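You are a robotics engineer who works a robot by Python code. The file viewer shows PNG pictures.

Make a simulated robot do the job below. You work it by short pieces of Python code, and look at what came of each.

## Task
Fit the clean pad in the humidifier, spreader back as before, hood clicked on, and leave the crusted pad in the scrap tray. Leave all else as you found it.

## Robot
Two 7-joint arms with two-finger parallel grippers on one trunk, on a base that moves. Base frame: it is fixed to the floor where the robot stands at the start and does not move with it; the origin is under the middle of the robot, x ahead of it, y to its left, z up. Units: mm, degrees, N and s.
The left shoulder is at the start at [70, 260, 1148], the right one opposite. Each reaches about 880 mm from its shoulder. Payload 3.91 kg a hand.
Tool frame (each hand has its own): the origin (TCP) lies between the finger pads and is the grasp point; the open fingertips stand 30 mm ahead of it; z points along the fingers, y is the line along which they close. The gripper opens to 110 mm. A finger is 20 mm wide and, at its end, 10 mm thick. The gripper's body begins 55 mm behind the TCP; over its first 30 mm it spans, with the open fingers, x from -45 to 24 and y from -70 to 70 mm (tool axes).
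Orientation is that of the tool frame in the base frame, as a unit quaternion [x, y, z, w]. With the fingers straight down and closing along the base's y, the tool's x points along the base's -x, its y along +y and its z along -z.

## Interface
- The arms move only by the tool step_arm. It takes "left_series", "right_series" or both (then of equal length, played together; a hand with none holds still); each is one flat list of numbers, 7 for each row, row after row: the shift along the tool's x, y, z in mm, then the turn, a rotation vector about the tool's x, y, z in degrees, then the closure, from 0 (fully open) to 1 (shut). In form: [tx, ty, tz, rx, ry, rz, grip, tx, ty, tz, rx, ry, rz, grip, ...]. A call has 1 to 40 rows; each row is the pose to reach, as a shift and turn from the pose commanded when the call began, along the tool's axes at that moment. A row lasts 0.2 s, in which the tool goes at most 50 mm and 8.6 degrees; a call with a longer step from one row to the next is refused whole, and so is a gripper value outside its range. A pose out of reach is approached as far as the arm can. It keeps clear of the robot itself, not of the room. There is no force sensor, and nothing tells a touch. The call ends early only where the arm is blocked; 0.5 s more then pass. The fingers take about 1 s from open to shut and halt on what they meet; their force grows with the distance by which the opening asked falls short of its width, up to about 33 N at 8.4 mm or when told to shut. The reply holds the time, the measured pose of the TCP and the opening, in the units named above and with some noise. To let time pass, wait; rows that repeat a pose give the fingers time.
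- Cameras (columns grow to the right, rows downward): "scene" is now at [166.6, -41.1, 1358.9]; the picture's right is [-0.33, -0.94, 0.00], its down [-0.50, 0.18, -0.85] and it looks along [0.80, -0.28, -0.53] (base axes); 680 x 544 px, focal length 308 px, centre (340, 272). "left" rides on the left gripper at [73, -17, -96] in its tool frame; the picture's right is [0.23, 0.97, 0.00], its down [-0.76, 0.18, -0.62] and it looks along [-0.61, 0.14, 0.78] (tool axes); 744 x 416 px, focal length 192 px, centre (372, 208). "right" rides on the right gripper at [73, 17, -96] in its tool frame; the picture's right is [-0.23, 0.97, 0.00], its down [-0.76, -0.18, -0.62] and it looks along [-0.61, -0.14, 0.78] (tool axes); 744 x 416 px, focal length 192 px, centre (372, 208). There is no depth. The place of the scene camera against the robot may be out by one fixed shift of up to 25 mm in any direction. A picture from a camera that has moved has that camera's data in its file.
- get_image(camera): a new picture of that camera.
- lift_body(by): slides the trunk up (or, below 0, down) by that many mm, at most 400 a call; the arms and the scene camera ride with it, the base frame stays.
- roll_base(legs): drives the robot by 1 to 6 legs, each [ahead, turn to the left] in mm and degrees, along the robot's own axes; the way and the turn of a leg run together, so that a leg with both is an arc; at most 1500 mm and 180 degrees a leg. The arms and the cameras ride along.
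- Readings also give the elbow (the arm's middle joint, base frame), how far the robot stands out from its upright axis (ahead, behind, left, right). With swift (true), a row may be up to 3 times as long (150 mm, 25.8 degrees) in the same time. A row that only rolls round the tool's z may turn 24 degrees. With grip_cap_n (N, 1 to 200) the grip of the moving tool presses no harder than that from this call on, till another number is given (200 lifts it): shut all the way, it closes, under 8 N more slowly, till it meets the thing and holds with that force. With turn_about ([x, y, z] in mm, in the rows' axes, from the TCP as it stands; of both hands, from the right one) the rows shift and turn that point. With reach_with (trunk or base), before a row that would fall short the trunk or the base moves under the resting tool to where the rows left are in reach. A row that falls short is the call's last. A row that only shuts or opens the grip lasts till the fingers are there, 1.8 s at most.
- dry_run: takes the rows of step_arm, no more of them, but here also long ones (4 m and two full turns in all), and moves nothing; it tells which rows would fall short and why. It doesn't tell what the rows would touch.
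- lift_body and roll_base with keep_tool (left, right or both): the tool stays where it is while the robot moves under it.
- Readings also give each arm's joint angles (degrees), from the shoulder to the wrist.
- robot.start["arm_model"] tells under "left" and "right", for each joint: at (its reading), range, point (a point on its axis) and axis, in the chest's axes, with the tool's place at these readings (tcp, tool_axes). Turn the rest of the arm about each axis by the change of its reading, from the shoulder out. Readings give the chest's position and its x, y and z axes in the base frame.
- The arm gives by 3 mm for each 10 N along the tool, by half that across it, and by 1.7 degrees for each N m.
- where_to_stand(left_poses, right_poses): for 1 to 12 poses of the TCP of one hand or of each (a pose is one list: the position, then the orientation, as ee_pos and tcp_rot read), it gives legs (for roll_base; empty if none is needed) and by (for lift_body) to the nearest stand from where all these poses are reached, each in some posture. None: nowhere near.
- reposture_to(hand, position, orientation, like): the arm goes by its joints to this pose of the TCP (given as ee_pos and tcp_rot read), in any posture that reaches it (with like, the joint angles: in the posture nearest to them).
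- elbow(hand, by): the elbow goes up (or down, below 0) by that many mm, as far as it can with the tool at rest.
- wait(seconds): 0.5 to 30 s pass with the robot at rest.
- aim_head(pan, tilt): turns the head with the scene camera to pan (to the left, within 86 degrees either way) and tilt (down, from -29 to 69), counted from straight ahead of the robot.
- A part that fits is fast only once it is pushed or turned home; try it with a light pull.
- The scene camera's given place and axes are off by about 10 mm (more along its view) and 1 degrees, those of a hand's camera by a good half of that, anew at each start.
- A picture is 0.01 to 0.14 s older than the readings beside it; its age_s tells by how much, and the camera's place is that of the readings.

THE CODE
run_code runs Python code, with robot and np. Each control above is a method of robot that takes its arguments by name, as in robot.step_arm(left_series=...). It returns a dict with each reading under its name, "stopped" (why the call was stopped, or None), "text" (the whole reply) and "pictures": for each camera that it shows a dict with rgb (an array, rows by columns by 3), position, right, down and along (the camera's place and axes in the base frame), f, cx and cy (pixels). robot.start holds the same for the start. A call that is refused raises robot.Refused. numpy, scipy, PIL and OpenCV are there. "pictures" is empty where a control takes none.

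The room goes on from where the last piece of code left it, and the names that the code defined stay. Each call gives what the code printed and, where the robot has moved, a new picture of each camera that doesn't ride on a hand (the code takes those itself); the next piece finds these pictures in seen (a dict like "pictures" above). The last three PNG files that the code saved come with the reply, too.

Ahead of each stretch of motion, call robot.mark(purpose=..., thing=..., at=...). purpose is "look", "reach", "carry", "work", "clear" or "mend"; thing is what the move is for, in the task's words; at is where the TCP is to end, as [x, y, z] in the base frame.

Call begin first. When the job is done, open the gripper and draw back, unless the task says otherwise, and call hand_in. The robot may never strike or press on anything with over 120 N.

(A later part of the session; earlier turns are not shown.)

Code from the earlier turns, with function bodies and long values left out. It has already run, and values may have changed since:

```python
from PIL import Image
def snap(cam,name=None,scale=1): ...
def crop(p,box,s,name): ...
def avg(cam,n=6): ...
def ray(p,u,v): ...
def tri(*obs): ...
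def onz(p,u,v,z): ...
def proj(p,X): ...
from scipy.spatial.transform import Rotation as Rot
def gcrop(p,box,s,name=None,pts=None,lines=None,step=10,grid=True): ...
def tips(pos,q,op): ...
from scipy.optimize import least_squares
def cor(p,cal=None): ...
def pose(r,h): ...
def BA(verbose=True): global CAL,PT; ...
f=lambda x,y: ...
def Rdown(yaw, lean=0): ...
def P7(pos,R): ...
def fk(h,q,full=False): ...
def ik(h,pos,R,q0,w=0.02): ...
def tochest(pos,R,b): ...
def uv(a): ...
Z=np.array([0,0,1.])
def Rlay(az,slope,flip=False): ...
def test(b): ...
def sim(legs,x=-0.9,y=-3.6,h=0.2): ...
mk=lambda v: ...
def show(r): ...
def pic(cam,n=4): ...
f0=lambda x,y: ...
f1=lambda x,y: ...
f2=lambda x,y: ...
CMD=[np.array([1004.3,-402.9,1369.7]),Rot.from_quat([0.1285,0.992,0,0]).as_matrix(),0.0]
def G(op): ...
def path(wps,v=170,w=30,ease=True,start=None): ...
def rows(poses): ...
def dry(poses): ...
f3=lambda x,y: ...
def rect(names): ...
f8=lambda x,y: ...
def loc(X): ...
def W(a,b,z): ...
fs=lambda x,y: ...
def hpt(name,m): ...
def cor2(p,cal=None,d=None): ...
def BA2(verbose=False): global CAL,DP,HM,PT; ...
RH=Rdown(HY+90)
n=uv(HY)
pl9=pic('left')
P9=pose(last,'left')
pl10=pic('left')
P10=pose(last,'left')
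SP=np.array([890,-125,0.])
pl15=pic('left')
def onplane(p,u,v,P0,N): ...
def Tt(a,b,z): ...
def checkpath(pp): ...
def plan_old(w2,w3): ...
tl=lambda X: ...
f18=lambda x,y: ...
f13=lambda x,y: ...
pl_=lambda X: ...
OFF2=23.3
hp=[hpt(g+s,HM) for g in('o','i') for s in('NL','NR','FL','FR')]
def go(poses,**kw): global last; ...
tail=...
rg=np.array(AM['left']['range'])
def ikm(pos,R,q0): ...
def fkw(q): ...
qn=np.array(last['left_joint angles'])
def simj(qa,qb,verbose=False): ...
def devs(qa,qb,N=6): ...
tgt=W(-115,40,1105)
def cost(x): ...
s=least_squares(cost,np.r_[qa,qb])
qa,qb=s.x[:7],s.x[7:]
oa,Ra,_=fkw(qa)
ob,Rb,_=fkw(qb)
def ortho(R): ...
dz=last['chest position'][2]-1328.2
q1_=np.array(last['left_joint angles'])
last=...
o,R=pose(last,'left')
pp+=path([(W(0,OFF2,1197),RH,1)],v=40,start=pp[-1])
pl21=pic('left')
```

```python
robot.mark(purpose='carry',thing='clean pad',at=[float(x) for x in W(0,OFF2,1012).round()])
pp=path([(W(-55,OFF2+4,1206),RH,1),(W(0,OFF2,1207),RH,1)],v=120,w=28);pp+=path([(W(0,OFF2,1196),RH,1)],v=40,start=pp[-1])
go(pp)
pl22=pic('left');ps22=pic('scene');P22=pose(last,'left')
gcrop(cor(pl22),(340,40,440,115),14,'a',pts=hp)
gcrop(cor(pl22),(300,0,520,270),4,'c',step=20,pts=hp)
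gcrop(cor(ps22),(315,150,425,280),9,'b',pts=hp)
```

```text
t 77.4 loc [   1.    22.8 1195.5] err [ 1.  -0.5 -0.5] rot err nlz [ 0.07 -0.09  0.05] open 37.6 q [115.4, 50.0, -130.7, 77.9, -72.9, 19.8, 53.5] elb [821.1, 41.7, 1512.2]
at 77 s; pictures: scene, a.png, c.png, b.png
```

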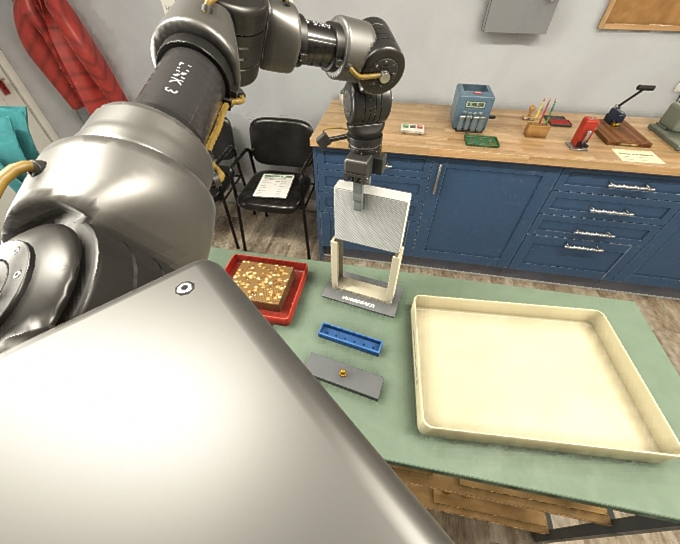

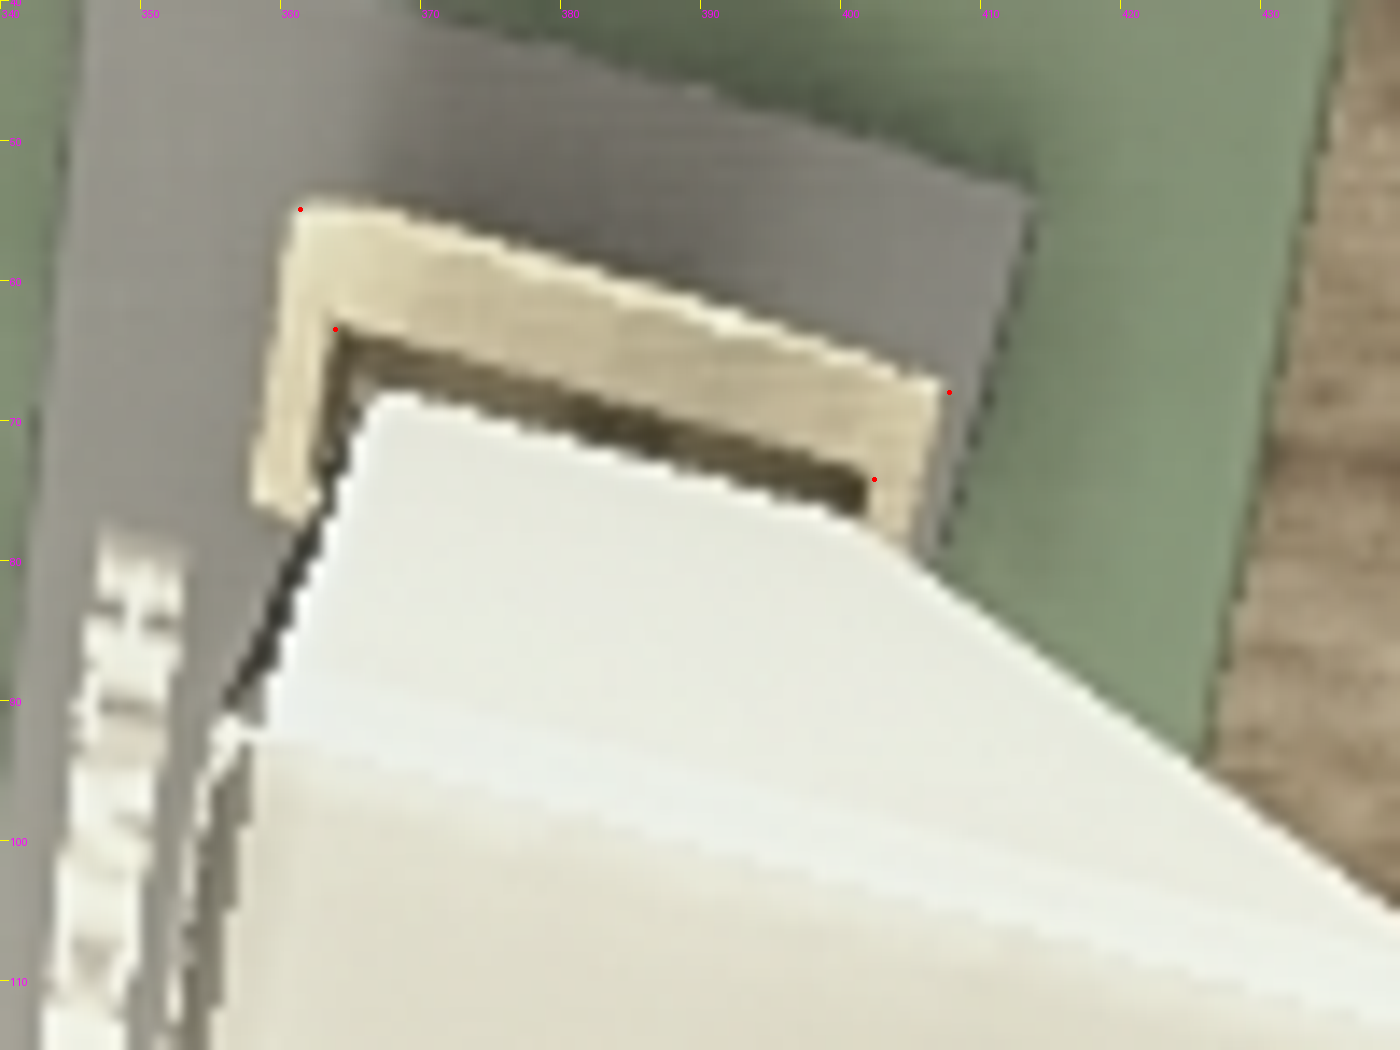

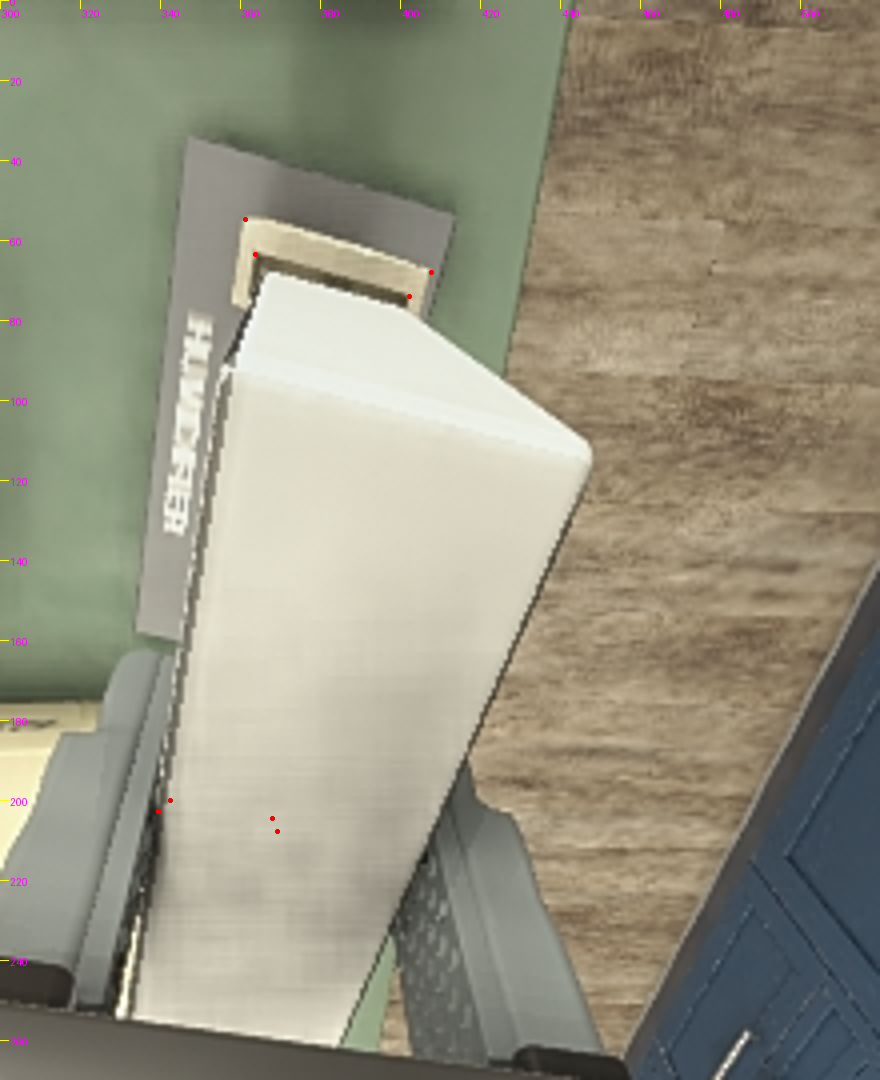

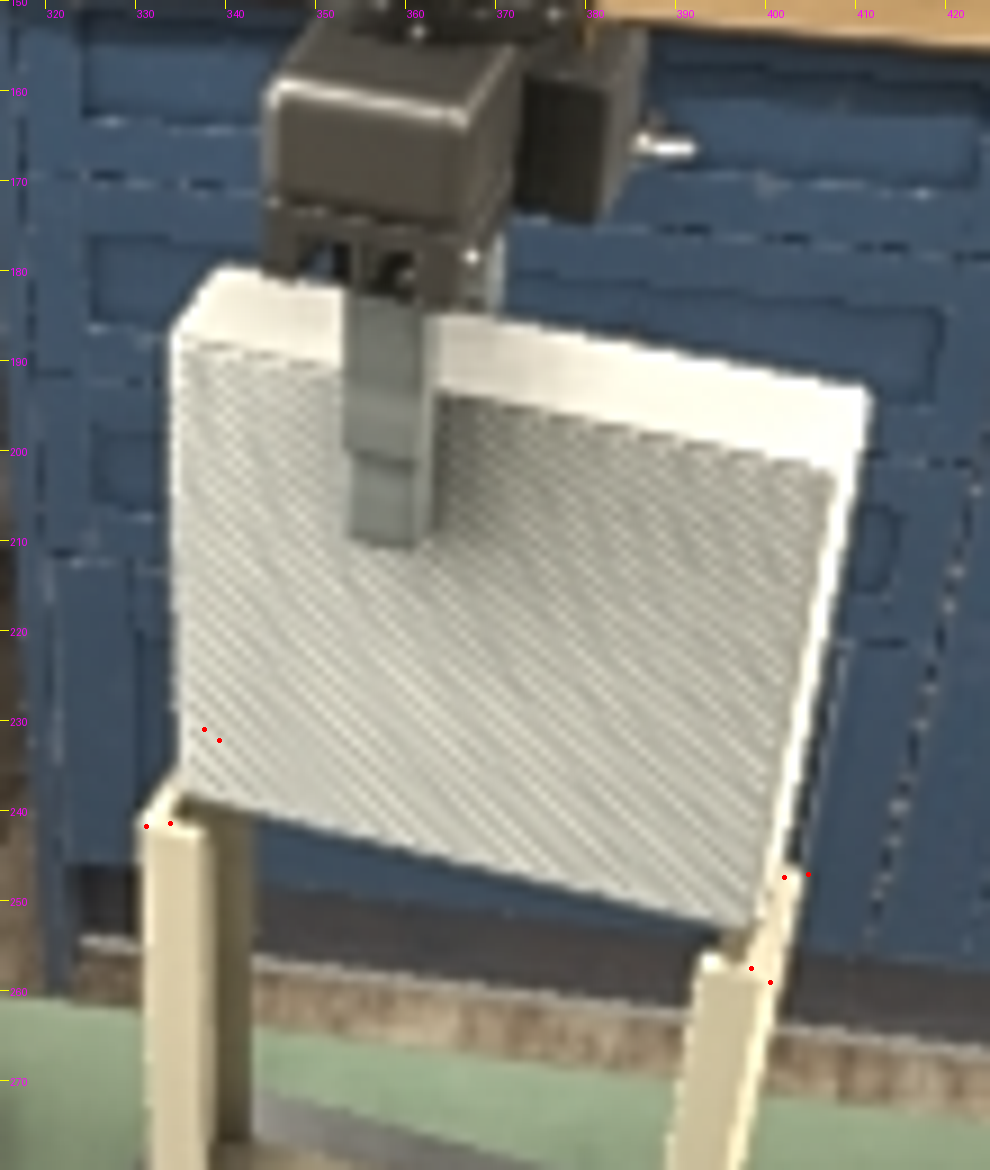

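```python
c22=cor(pl22);ff=lambda x,y:(340+x/14,40+y/14)
print('slot',[loc(onz(c22,*ff(x,y),1049.3)) for x,y in [(336,325),(870,478),(600,400)]])
print('pad bottom',[loc(onz(c22,*ff(x,y),1057)) for x,y in [(362,385),(848,513),(600,448)]])
# top face edges, subpixel
from scipy.ndimage import map_coordinates
def edgefit(p,A,Bq,dirv,ts,rng=3,sign=None):
    g=p['rgb'].astype(float).mean(2);out=[]
    for t in ts:
        X=A+(Bq-A)*t;ds=np.arange(-rng,rng+.01,.1);uvs=np.array([proj(p,X+dirv*d) for d in ds])
        I=map_coordinates(g,[uvs[:,1]-.5,uvs[:,0]-.5],order=1);dI=np.gradient(np.convolve(I,np.ones(5)/5,'same'))[4:-4]
        k=np.argmax(dI*sign if sign else abs(dI));out.append(round(ds[4:-4][k],1))
    return out
zt=1195.5+10
print('far top edge',edgefit(c22,W(18,80,zt),W(18,-70,zt),n,np.linspace(0,1,11),sign=-1))
print('near top edge',edgefit(c22,W(-18,80,zt),W(-18,-70,zt),n,np.linspace(0,1,11),sign=1))
c15=cor(pl15);zt=1201.8+10
print('old far',edgefit(c15,W(18,80,zt),W(18,-70,zt),n,np.linspace(0,1,11),sign=1))
cs22=cor(ps22)
print([loc(onplane(cs22,315+x/9,150+y/9,W(-18,0,0),n)) for x,y in [(182,795),(752,928),(171,335),(842,470)]],[loc(onplane(cs22,315+x/9,150+y/9,W(-23.7,0,0),n)) for x,y in [(136,826),(760,975)]])
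```

```text
slot [array([ -20.2,   86.4, 1049.3]), array([  19.5,   86.1, 1049.3]), array([  -0.9,   86.2, 1049.3])]
pad bottom [array([ -17.6,   83.8, 1057. ]), array([  17.6,   84. , 1057. ]), array([  -0.6,   83.9, 1057. ])]
far top edge [np.float64(0.7), np.float64(0.7), np.float64(0.5), np.float64(0.7), np.float64(0.7), np.float64(0.4), np.float64(0.5), np.float64(-1.6), np.float64(2.0), np.float64(2.4), np.float64(-2.2)]
near top edge [np.float64(0.8), np.float64(0.8), np.float64(0.6), np.float64(0.6), np.float64(0.7), np.float64(-1.3), np.float64(-1.9), np.float64(0.0), np.float64(-1.6), np.float64(-2.2), np.float64(1.4)]
old far [np.float64(1.0), np.float64(0.9), np.float64(0.8), np.float64(0.9), np.float64(2.1), np.float64(1.3), np.float64(0.7), np.float64(0.6), np.float64(1.2), np.float64(-1.6), np.float64(-0.6)]
[array([ -18. ,   83.1, 1059.2]), array([ -18. ,  -83.9, 1062.1]), array([ -18. ,   84.1, 1208.6]), array([ -18. ,  -84.8, 1209.1])] [array([ -23.7,   95.4, 1048.3]), array([ -23.7,  -89. , 1051.1])]
at 77 s; pictures: none, as the robot has not moved
```

```python
robot.mark(purpose='work',thing='clean pad',at=[float(x) for x in W(0,OFF2,1012).round()])
go(path([(W(-0.4,OFF2+0.6,1191),RH,1),(W(-0.4,OFF2+0.6,1174),RH,1)],v=22))
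pl23=pic('left');ps23=pic('scene')
a=Image.new('RGB',(1600,1000));a.paste(gcrop(pl22,(350,40,450,165),8),(0,0));a.paste(gcrop(pl23,(350,40,450,165),8),(800,0));a.save('a.png')
gcrop(cor(ps23),(315,150,425,280),9,'b',pts=hp)
```

```text
t 79.6 loc [   0.3   24.7 1174.3] err [0.7 0.8 0.3] rot err nlz [-0.02 -0.16  0.05] open 37.6 q [112.7, 50.5, -130.2, 78.0, -70.8, 18.4, 54.0] elb [827.7, 39.4, 1500.3]
at 80 s; pictures: scene, a.png, b.png
```

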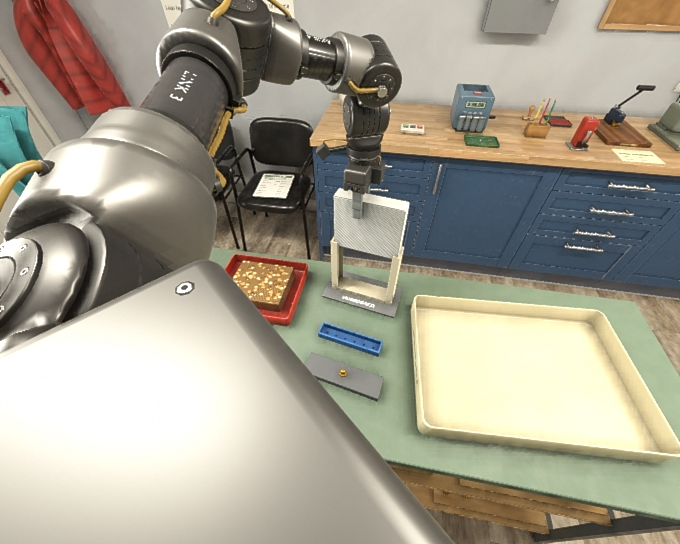

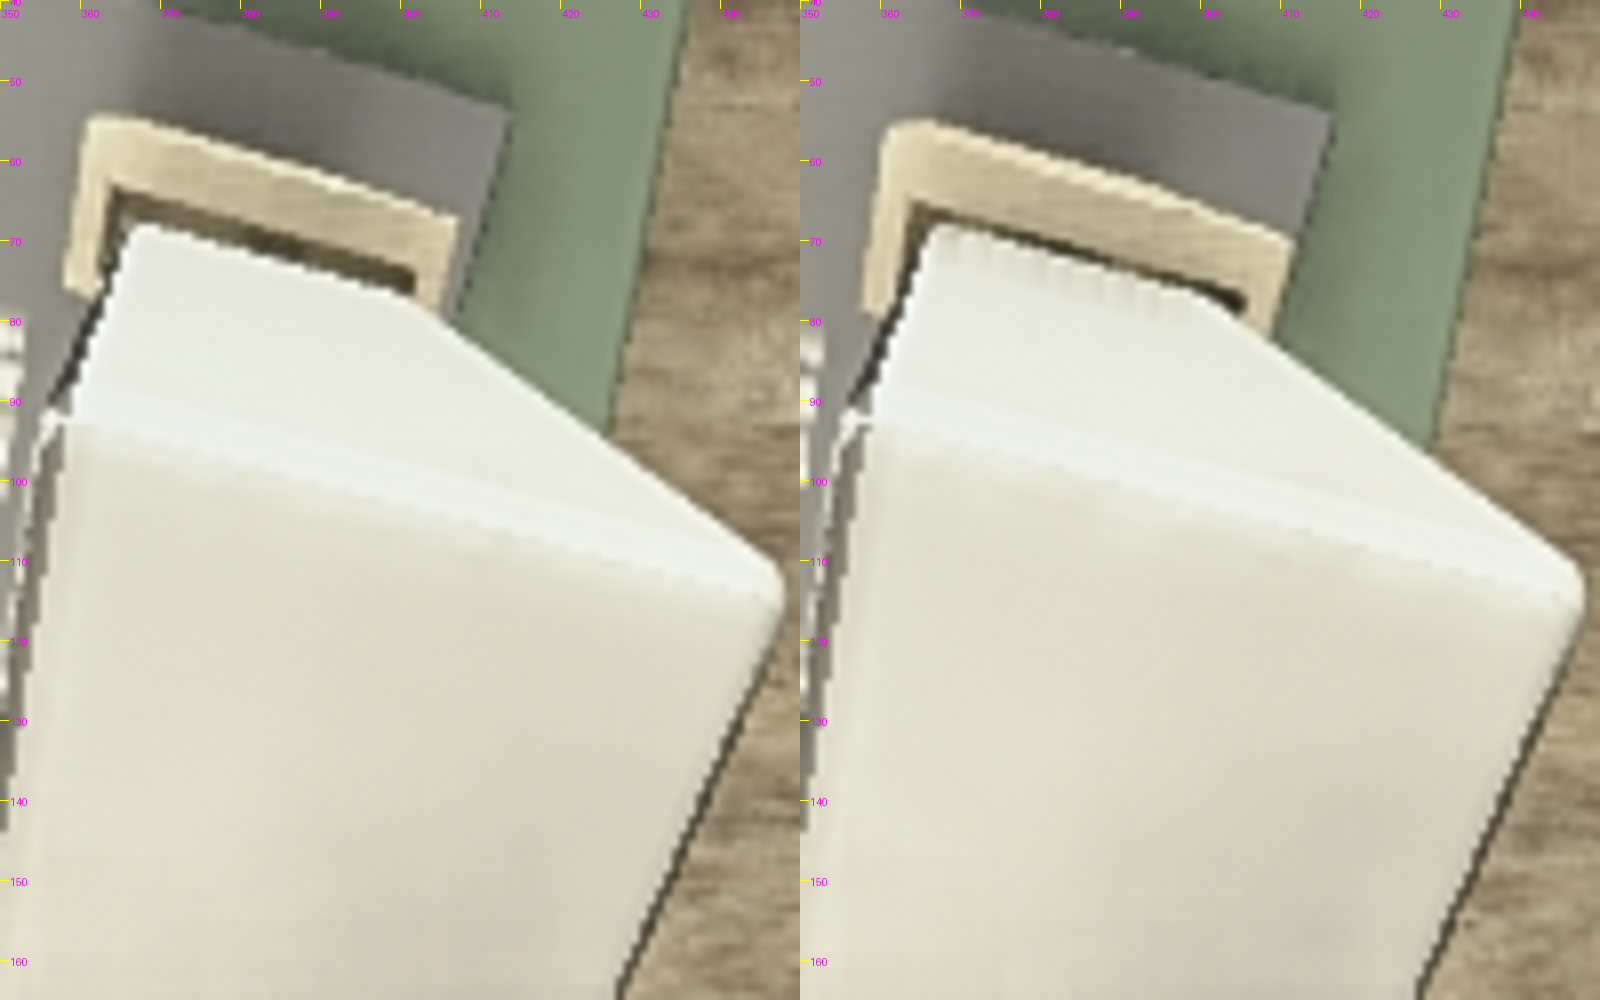

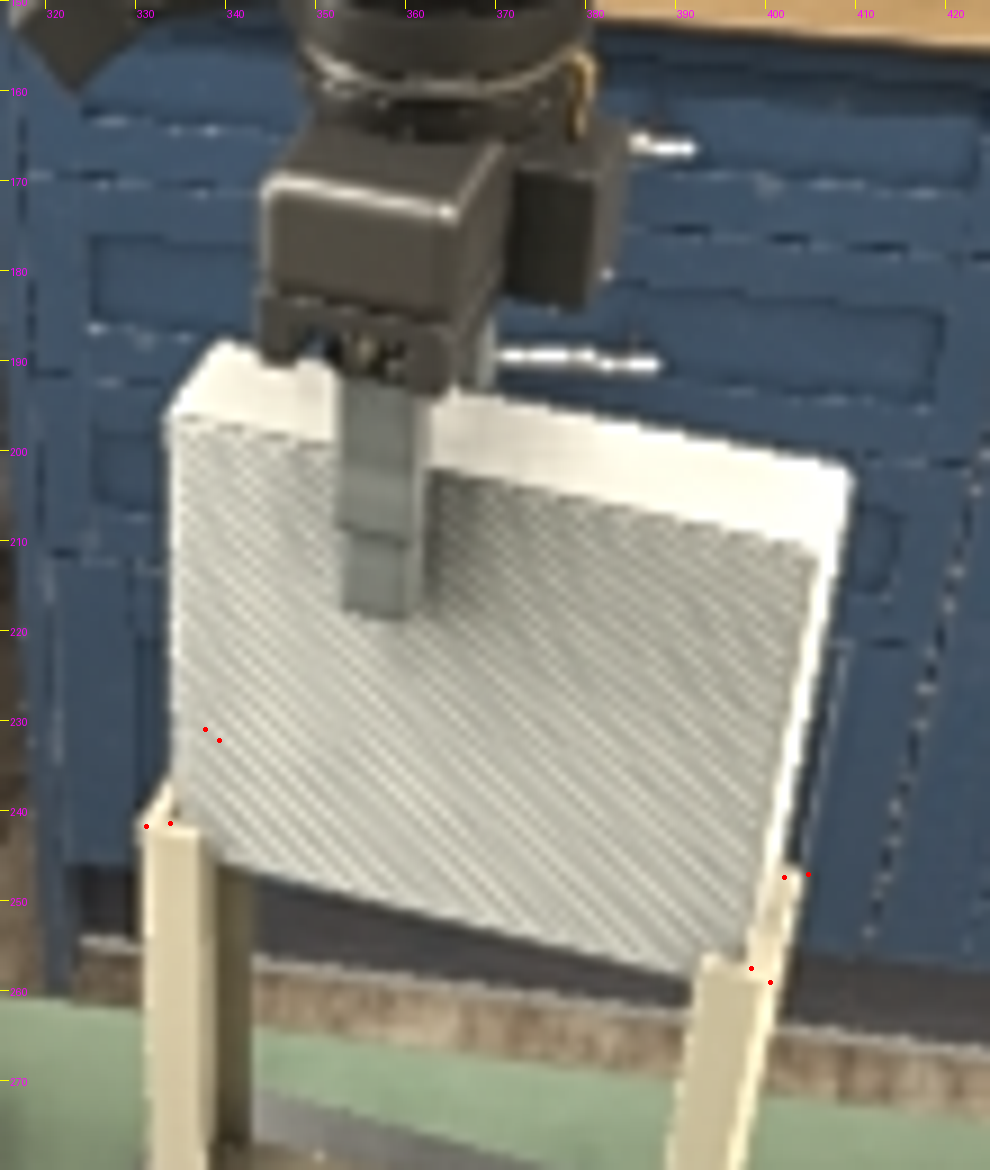

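```python
pp=path([(W(-0.4,OFF2+0.3,1024),RH,1)],v=75);pp+=path([(W(-0.4,OFF2+0.3,1011),RH,1)],v=25,start=pp[-1])
go(pp)
pl24=pic('left');ps24=pic('scene')
a=Image.new('RGB',(1600,1080));a.paste(gcrop(pl23,(300,0,500,270),4),(0,0));a.paste(gcrop(pl24,(300,0,500,270),4),(800,0));a.save('a.png')
gcrop(cor(ps24),(315,205,425,325),9,'b',pts=hp,lines=[(W(-18,-90,1022),W(-18,90,1022))])
```

```text
t 83.8 loc [  -0.    23.3 1012.3] err [ 0.4 -0.3  1.3] rot err nlz [ 0.12 -0.34 -0.04] open 37.6 q [89.3, 48.2, -124.3, 68.4, -56.8, 11.4, 52.3] elb [846.5, 22.9, 1392.0]
at 84 s; pictures: scene, a.png, b.png
```

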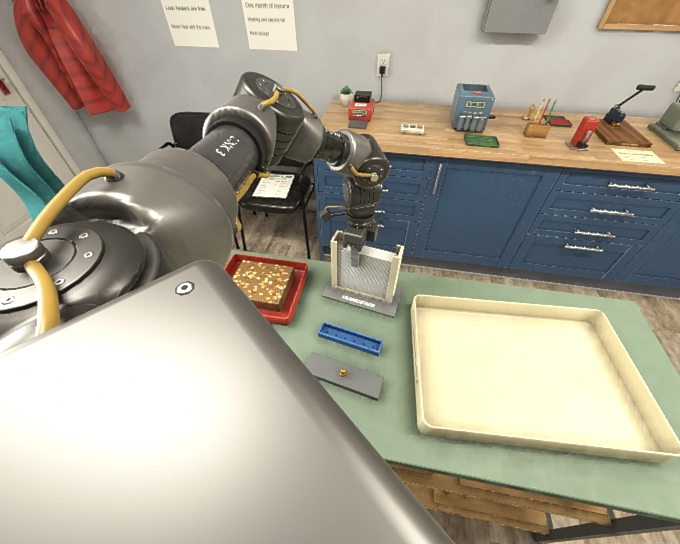

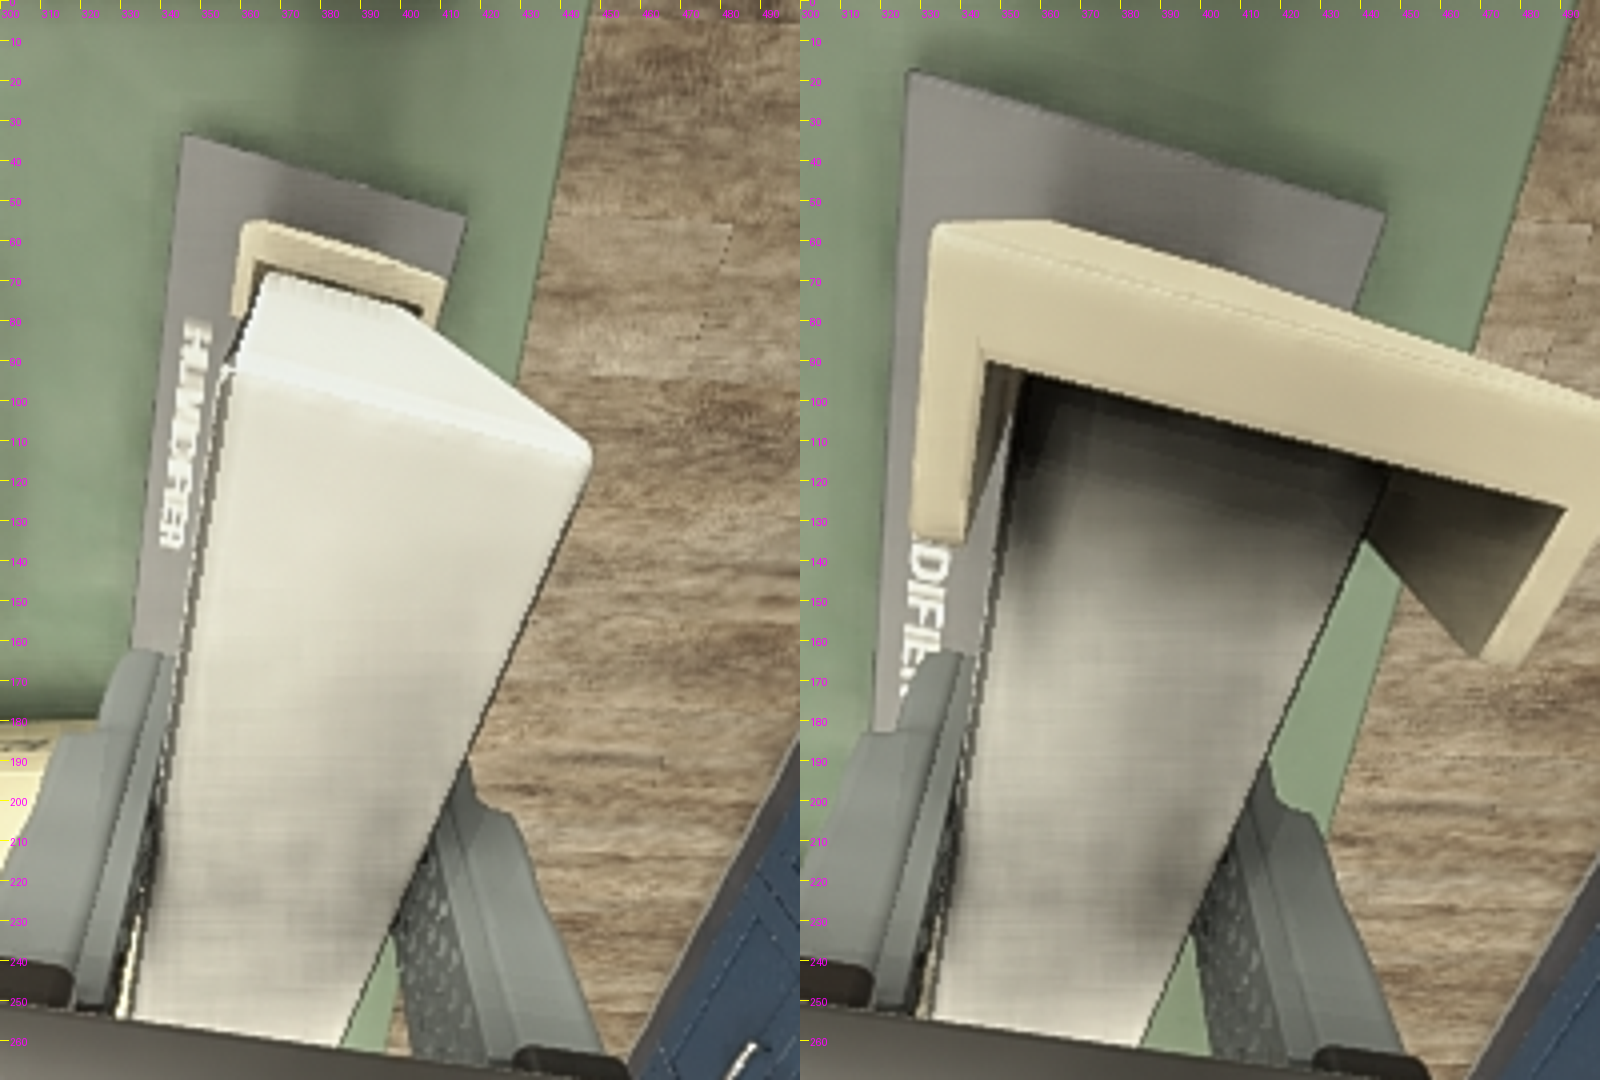

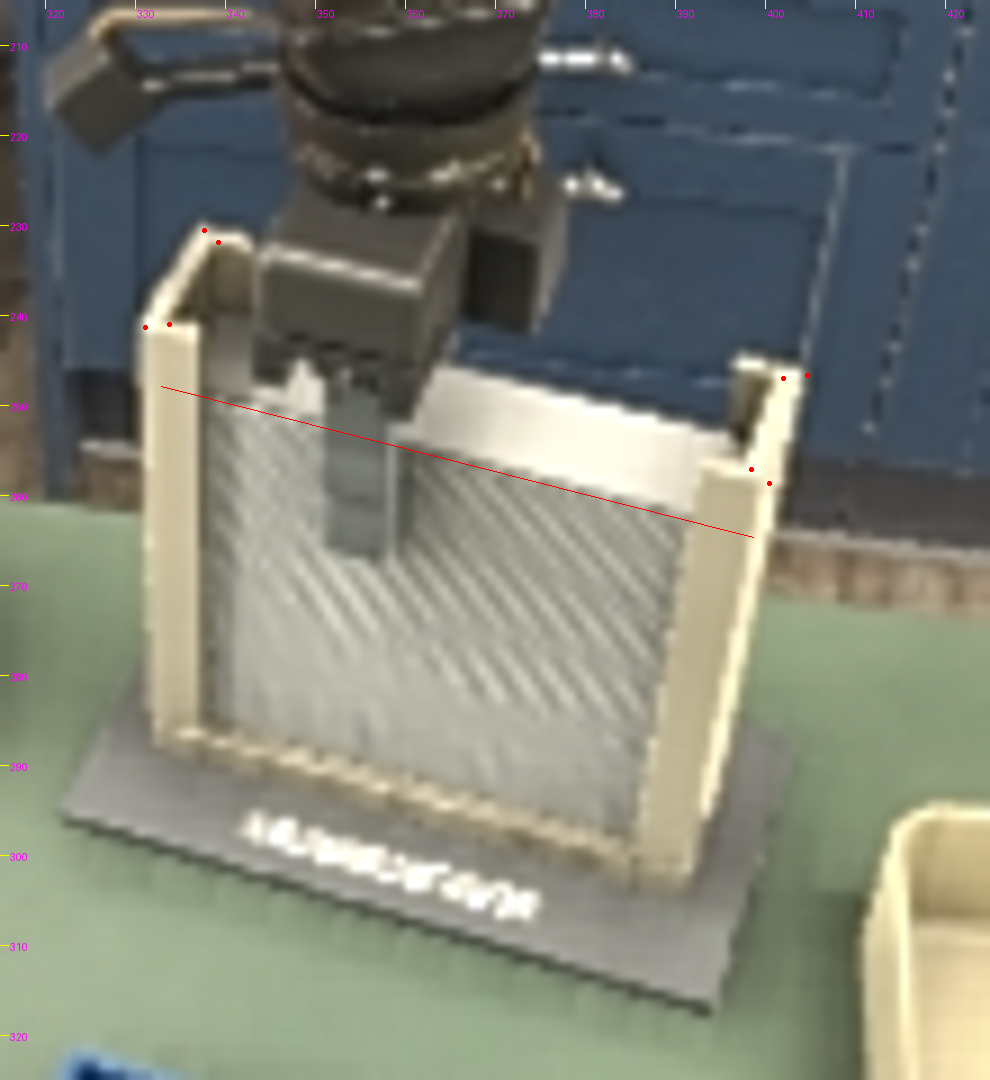

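```python
robot.mark(purpose='clear',thing='clean pad',at=[float(x) for x in W(0,OFF2,1075).round()])
p0=[(CMD[0].copy(),RH,G(58))]
go(p0)
robot.mark(purpose='reach',thing='spreader',at=[890,-125,883])
pp=path([(W(-0.4,OFF2,1068),RH,G(58)),(W(-60,10,1085),RH,G(58)),(W(-150,-12,1030),RH,G(58)),(SP+945*Z,RH,G(58)),(SP+915*Z,RH,G(58))],v=180)
pp+=path([(SP+882.5*Z,RH,G(58))],v=70,start=pp[-1])
go(pp)
pl25=pic('left');ps25=pic('scene');P25=pose(last,'left')
a=Image.new('RGB',(1600,1080));a.paste(gcrop(pl9,(300,0,500,270),4),(0,0));a.paste(gcrop(pl25,(300,0,500,270),4),(800,0));a.save('a.png')
```

```text
t 84.6 loc [  -0.5   24.7 1010.5] err [-0.1  1.1 -0.5] rot err nlz [-0.07  0.09 -0.11] open 57.7 q [89.1, 48.0, -124.4, 67.8, -56.8, 12.1, 51.9] elb [852.3, 22.6, 1393.1]
t 88.6 loc [-171.8  -18.9  883.6] err [-0.1 -0.2  1.1] rot err nlz [-0.07  0.09 -0.11] open 57.7 q [72.7, 48.2, -124.1, 93.8, -43.3, -14.1, 71.4] elb [832.5, 29.1, 1320.8]
at 89 s; pictures: scene, a.png
```

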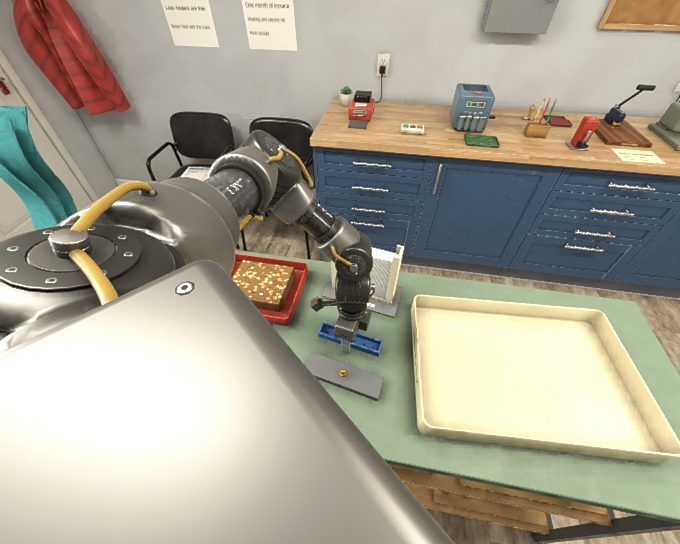

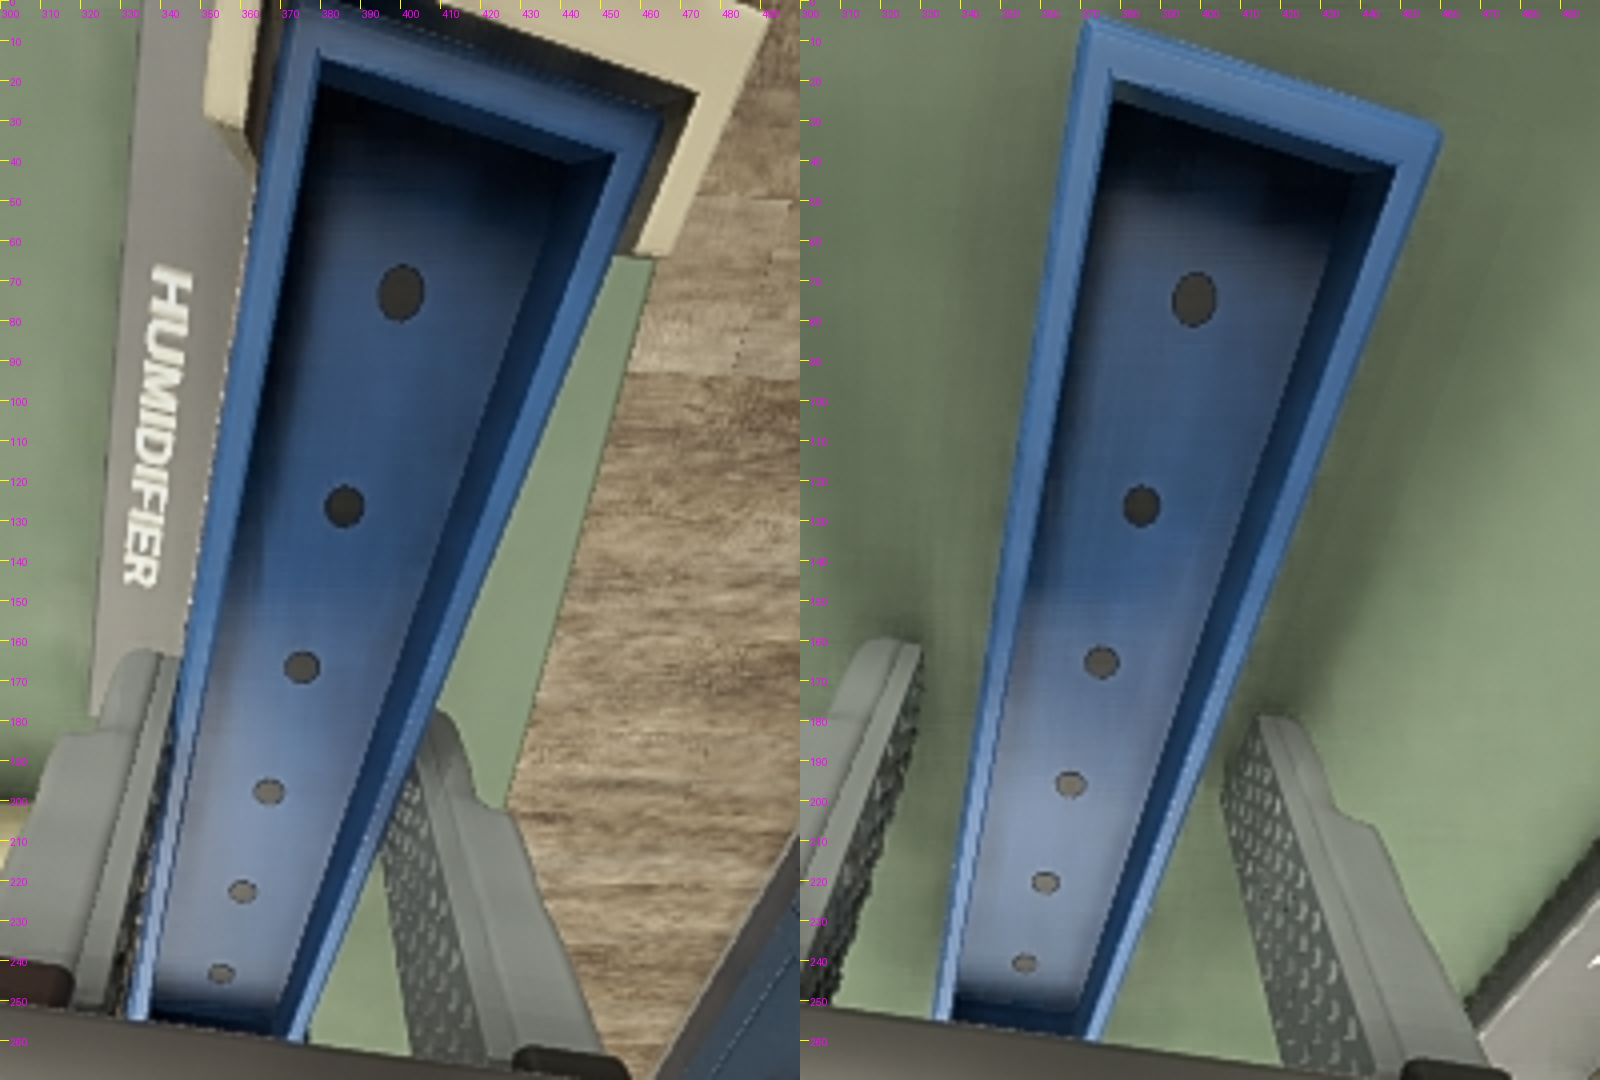

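```python
go([(CMD[0].copy(),RH,1.0)],grip_cap_n=16)
robot.mark(purpose='carry',thing='spreader',at=[1052,-66,1057])
pp=path([(SP+940*Z,RH,1),(W(-130,-13,1070),RH,1),(W(-55,-3,1106),RH,1),(W(0,0,1105),RH,1)],v=165)
pp+=path([(W(0,0,1091),RH,1)],v=40,start=pp[-1])
go(pp)
pl26=pic('left');ps26=pic('scene');P26=pose(last,'left')
a=Image.new('RGB',(1600,1080));a.paste(gcrop(pl10,(300,0,500,270),4),(0,0));a.paste(gcrop(cor(pl26),(300,0,500,270),4,pts=hp),(800,0));a.save('a.png')
gcrop(cor(ps26),(315,195,425,325),9,'b',pts=hp)
```

```text
t 90.1 loc [-172.   -19.3  883.2] err [-0.3 -0.5  0.7] rot err nlz [-0.07  0.09 -0.11] open 37.5 q [72.6, 48.2, -124.1, 93.8, -43.3, -14.1, 71.4] elb [830.0, 26.9, 1319.9]
t 94.0 loc [   0.4    1.1 1089.9] err [ 0.4  1.1 -1.1] rot err nlz [-0.07  0.09 -0.11] open 37.5 q [98.8, 48.3, -122.7, 73.4, -66.4, 13.1, 54.4] elb [846.3, 25.1, 1439.4]
at 94 s; pictures: scene, a.png, b.png
```

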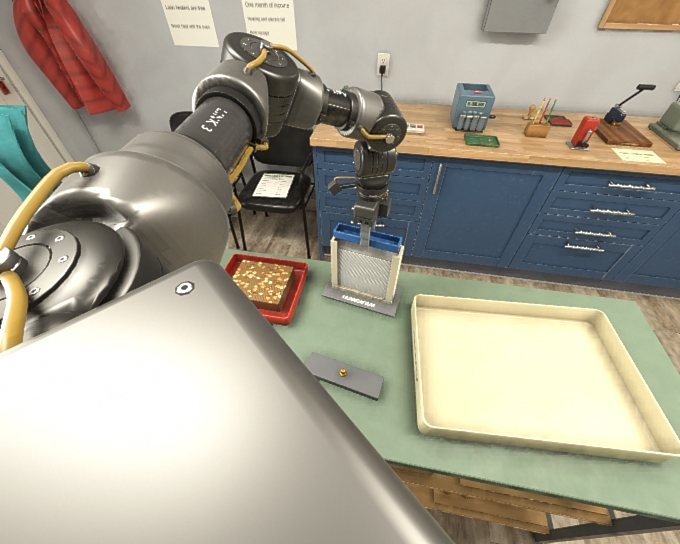

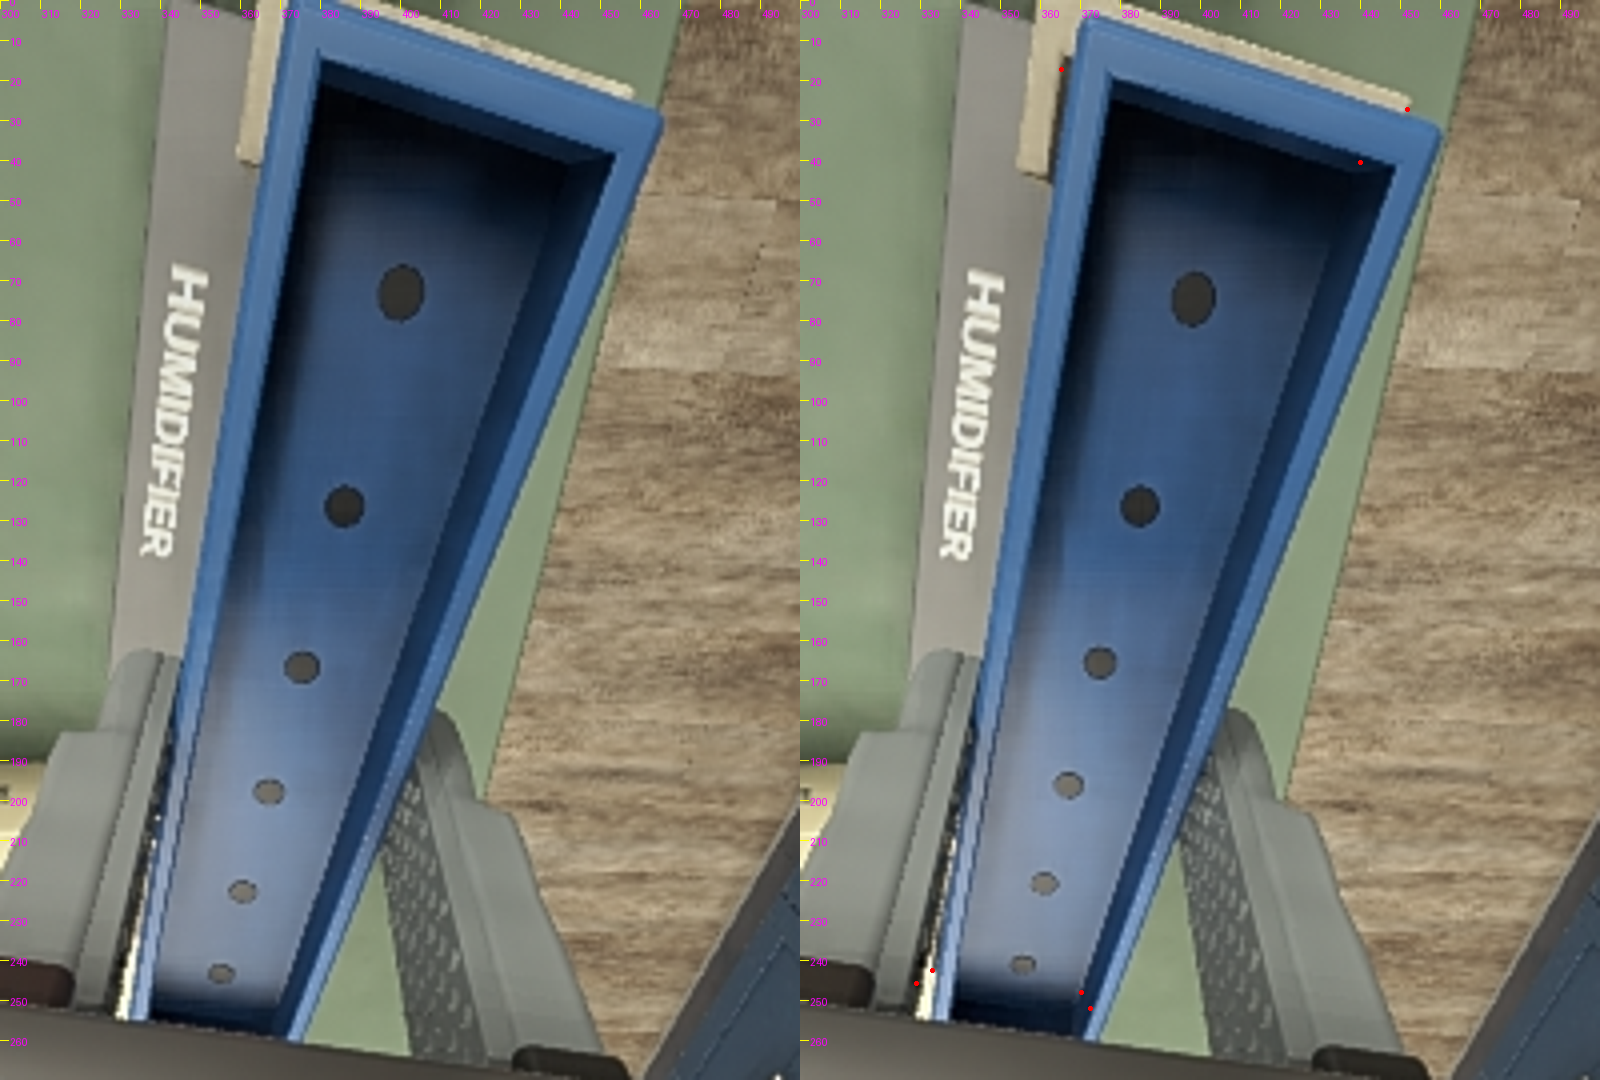

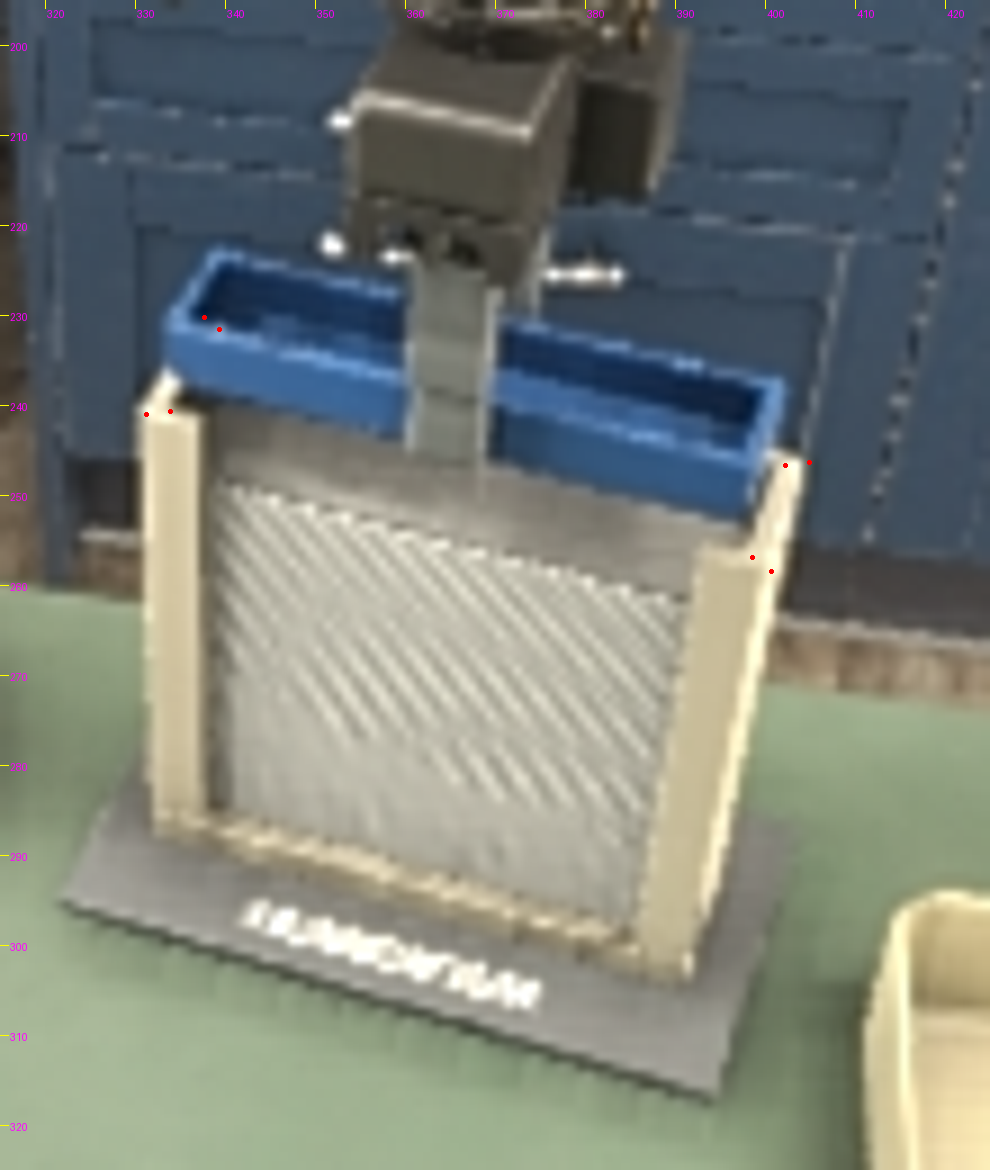

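```python
def inhand(p,P,uvs,dz):
    c=cor(p);return [loc(onz(c,u,v,P[0][2]-dz)) for u,v in uvs]
print('now post',[loc(onz(cor(pl26),u,v,1049.3)) for u,v in [(453,24.3),(366,13.8),(354,43)]])
print('now spr',inhand(pl26,P26,[(460.5,32.5),(371.5,4.5),(377.8,18.5),(449.5,42)],14))
print('out post',[loc(onz(cor(pl10),u,v,1049.3)) for u,v in [(458.5,22.8),(359,40)]])
print('out spr',inhand(pl10,P10,[(466,29.5),(379.8,14.3),(454,38.5)],11))
print('in post',[loc(onz(cor(pl9),u,v,1049.3)) for u,v in [(492,4),(474.3,23),(351,29)]])
print('in spr',inhand(pl9,P9,[(466,29.5),(379.8,14.3),(454,38.5)],11))
```

```text
now post [array([  23.5,   93.3, 1049.3]), array([ -20.1,   87.4, 1049.3]), array([ -24.1,   75.4, 1049.3])]
now spr [array([  20.3,   87.7, 1075.9]), array([ -17.2,   87.5, 1075.9]), array([ -14. ,   84.2, 1075.9]), array([  17.2,   83.9, 1075.9])]
out post [array([  22.8,   91.3, 1049.3]), array([ -24.2,   73.9, 1049.3])]
out spr [array([  17.6,   85.4, 1079.2]), array([ -16.3,   81.8, 1079.2]), array([  14.2,   81.8, 1079.2])]
in post [array([  24.5,   93.8, 1049.3]), array([  21.1,   88. , 1049.3]), array([ -22.9,   76.2, 1049.3])]
in spr [array([  21. ,   86.6, 1043.7]), array([ -13.3,   83.1, 1043.7]), array([  17.5,   83.1, 1043.7])]
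at 94 s; pictures: none, as the robot has not moved
```

```python
go(path([(W(-1.3,-1.5,1088),RH,1)],v=15))
pl27=pic('left');P27=pose(last,'left')
gcrop(cor(pl27),(345,0,475,70),12,'a',pts=hp)
```

```text
t 94.8 loc [  -0.2   -2.3 1087.5] err [ 1.1 -0.8 -0.5] rot err nlz [-0.07  0.09 -0.11] open 37.5 q [98.3, 48.2, -122.5, 73.8, -66.1, 12.6, 54.9] elb [849.9, 19.4, 1440.9]
at 95 s; pictures: scene, a.png
```

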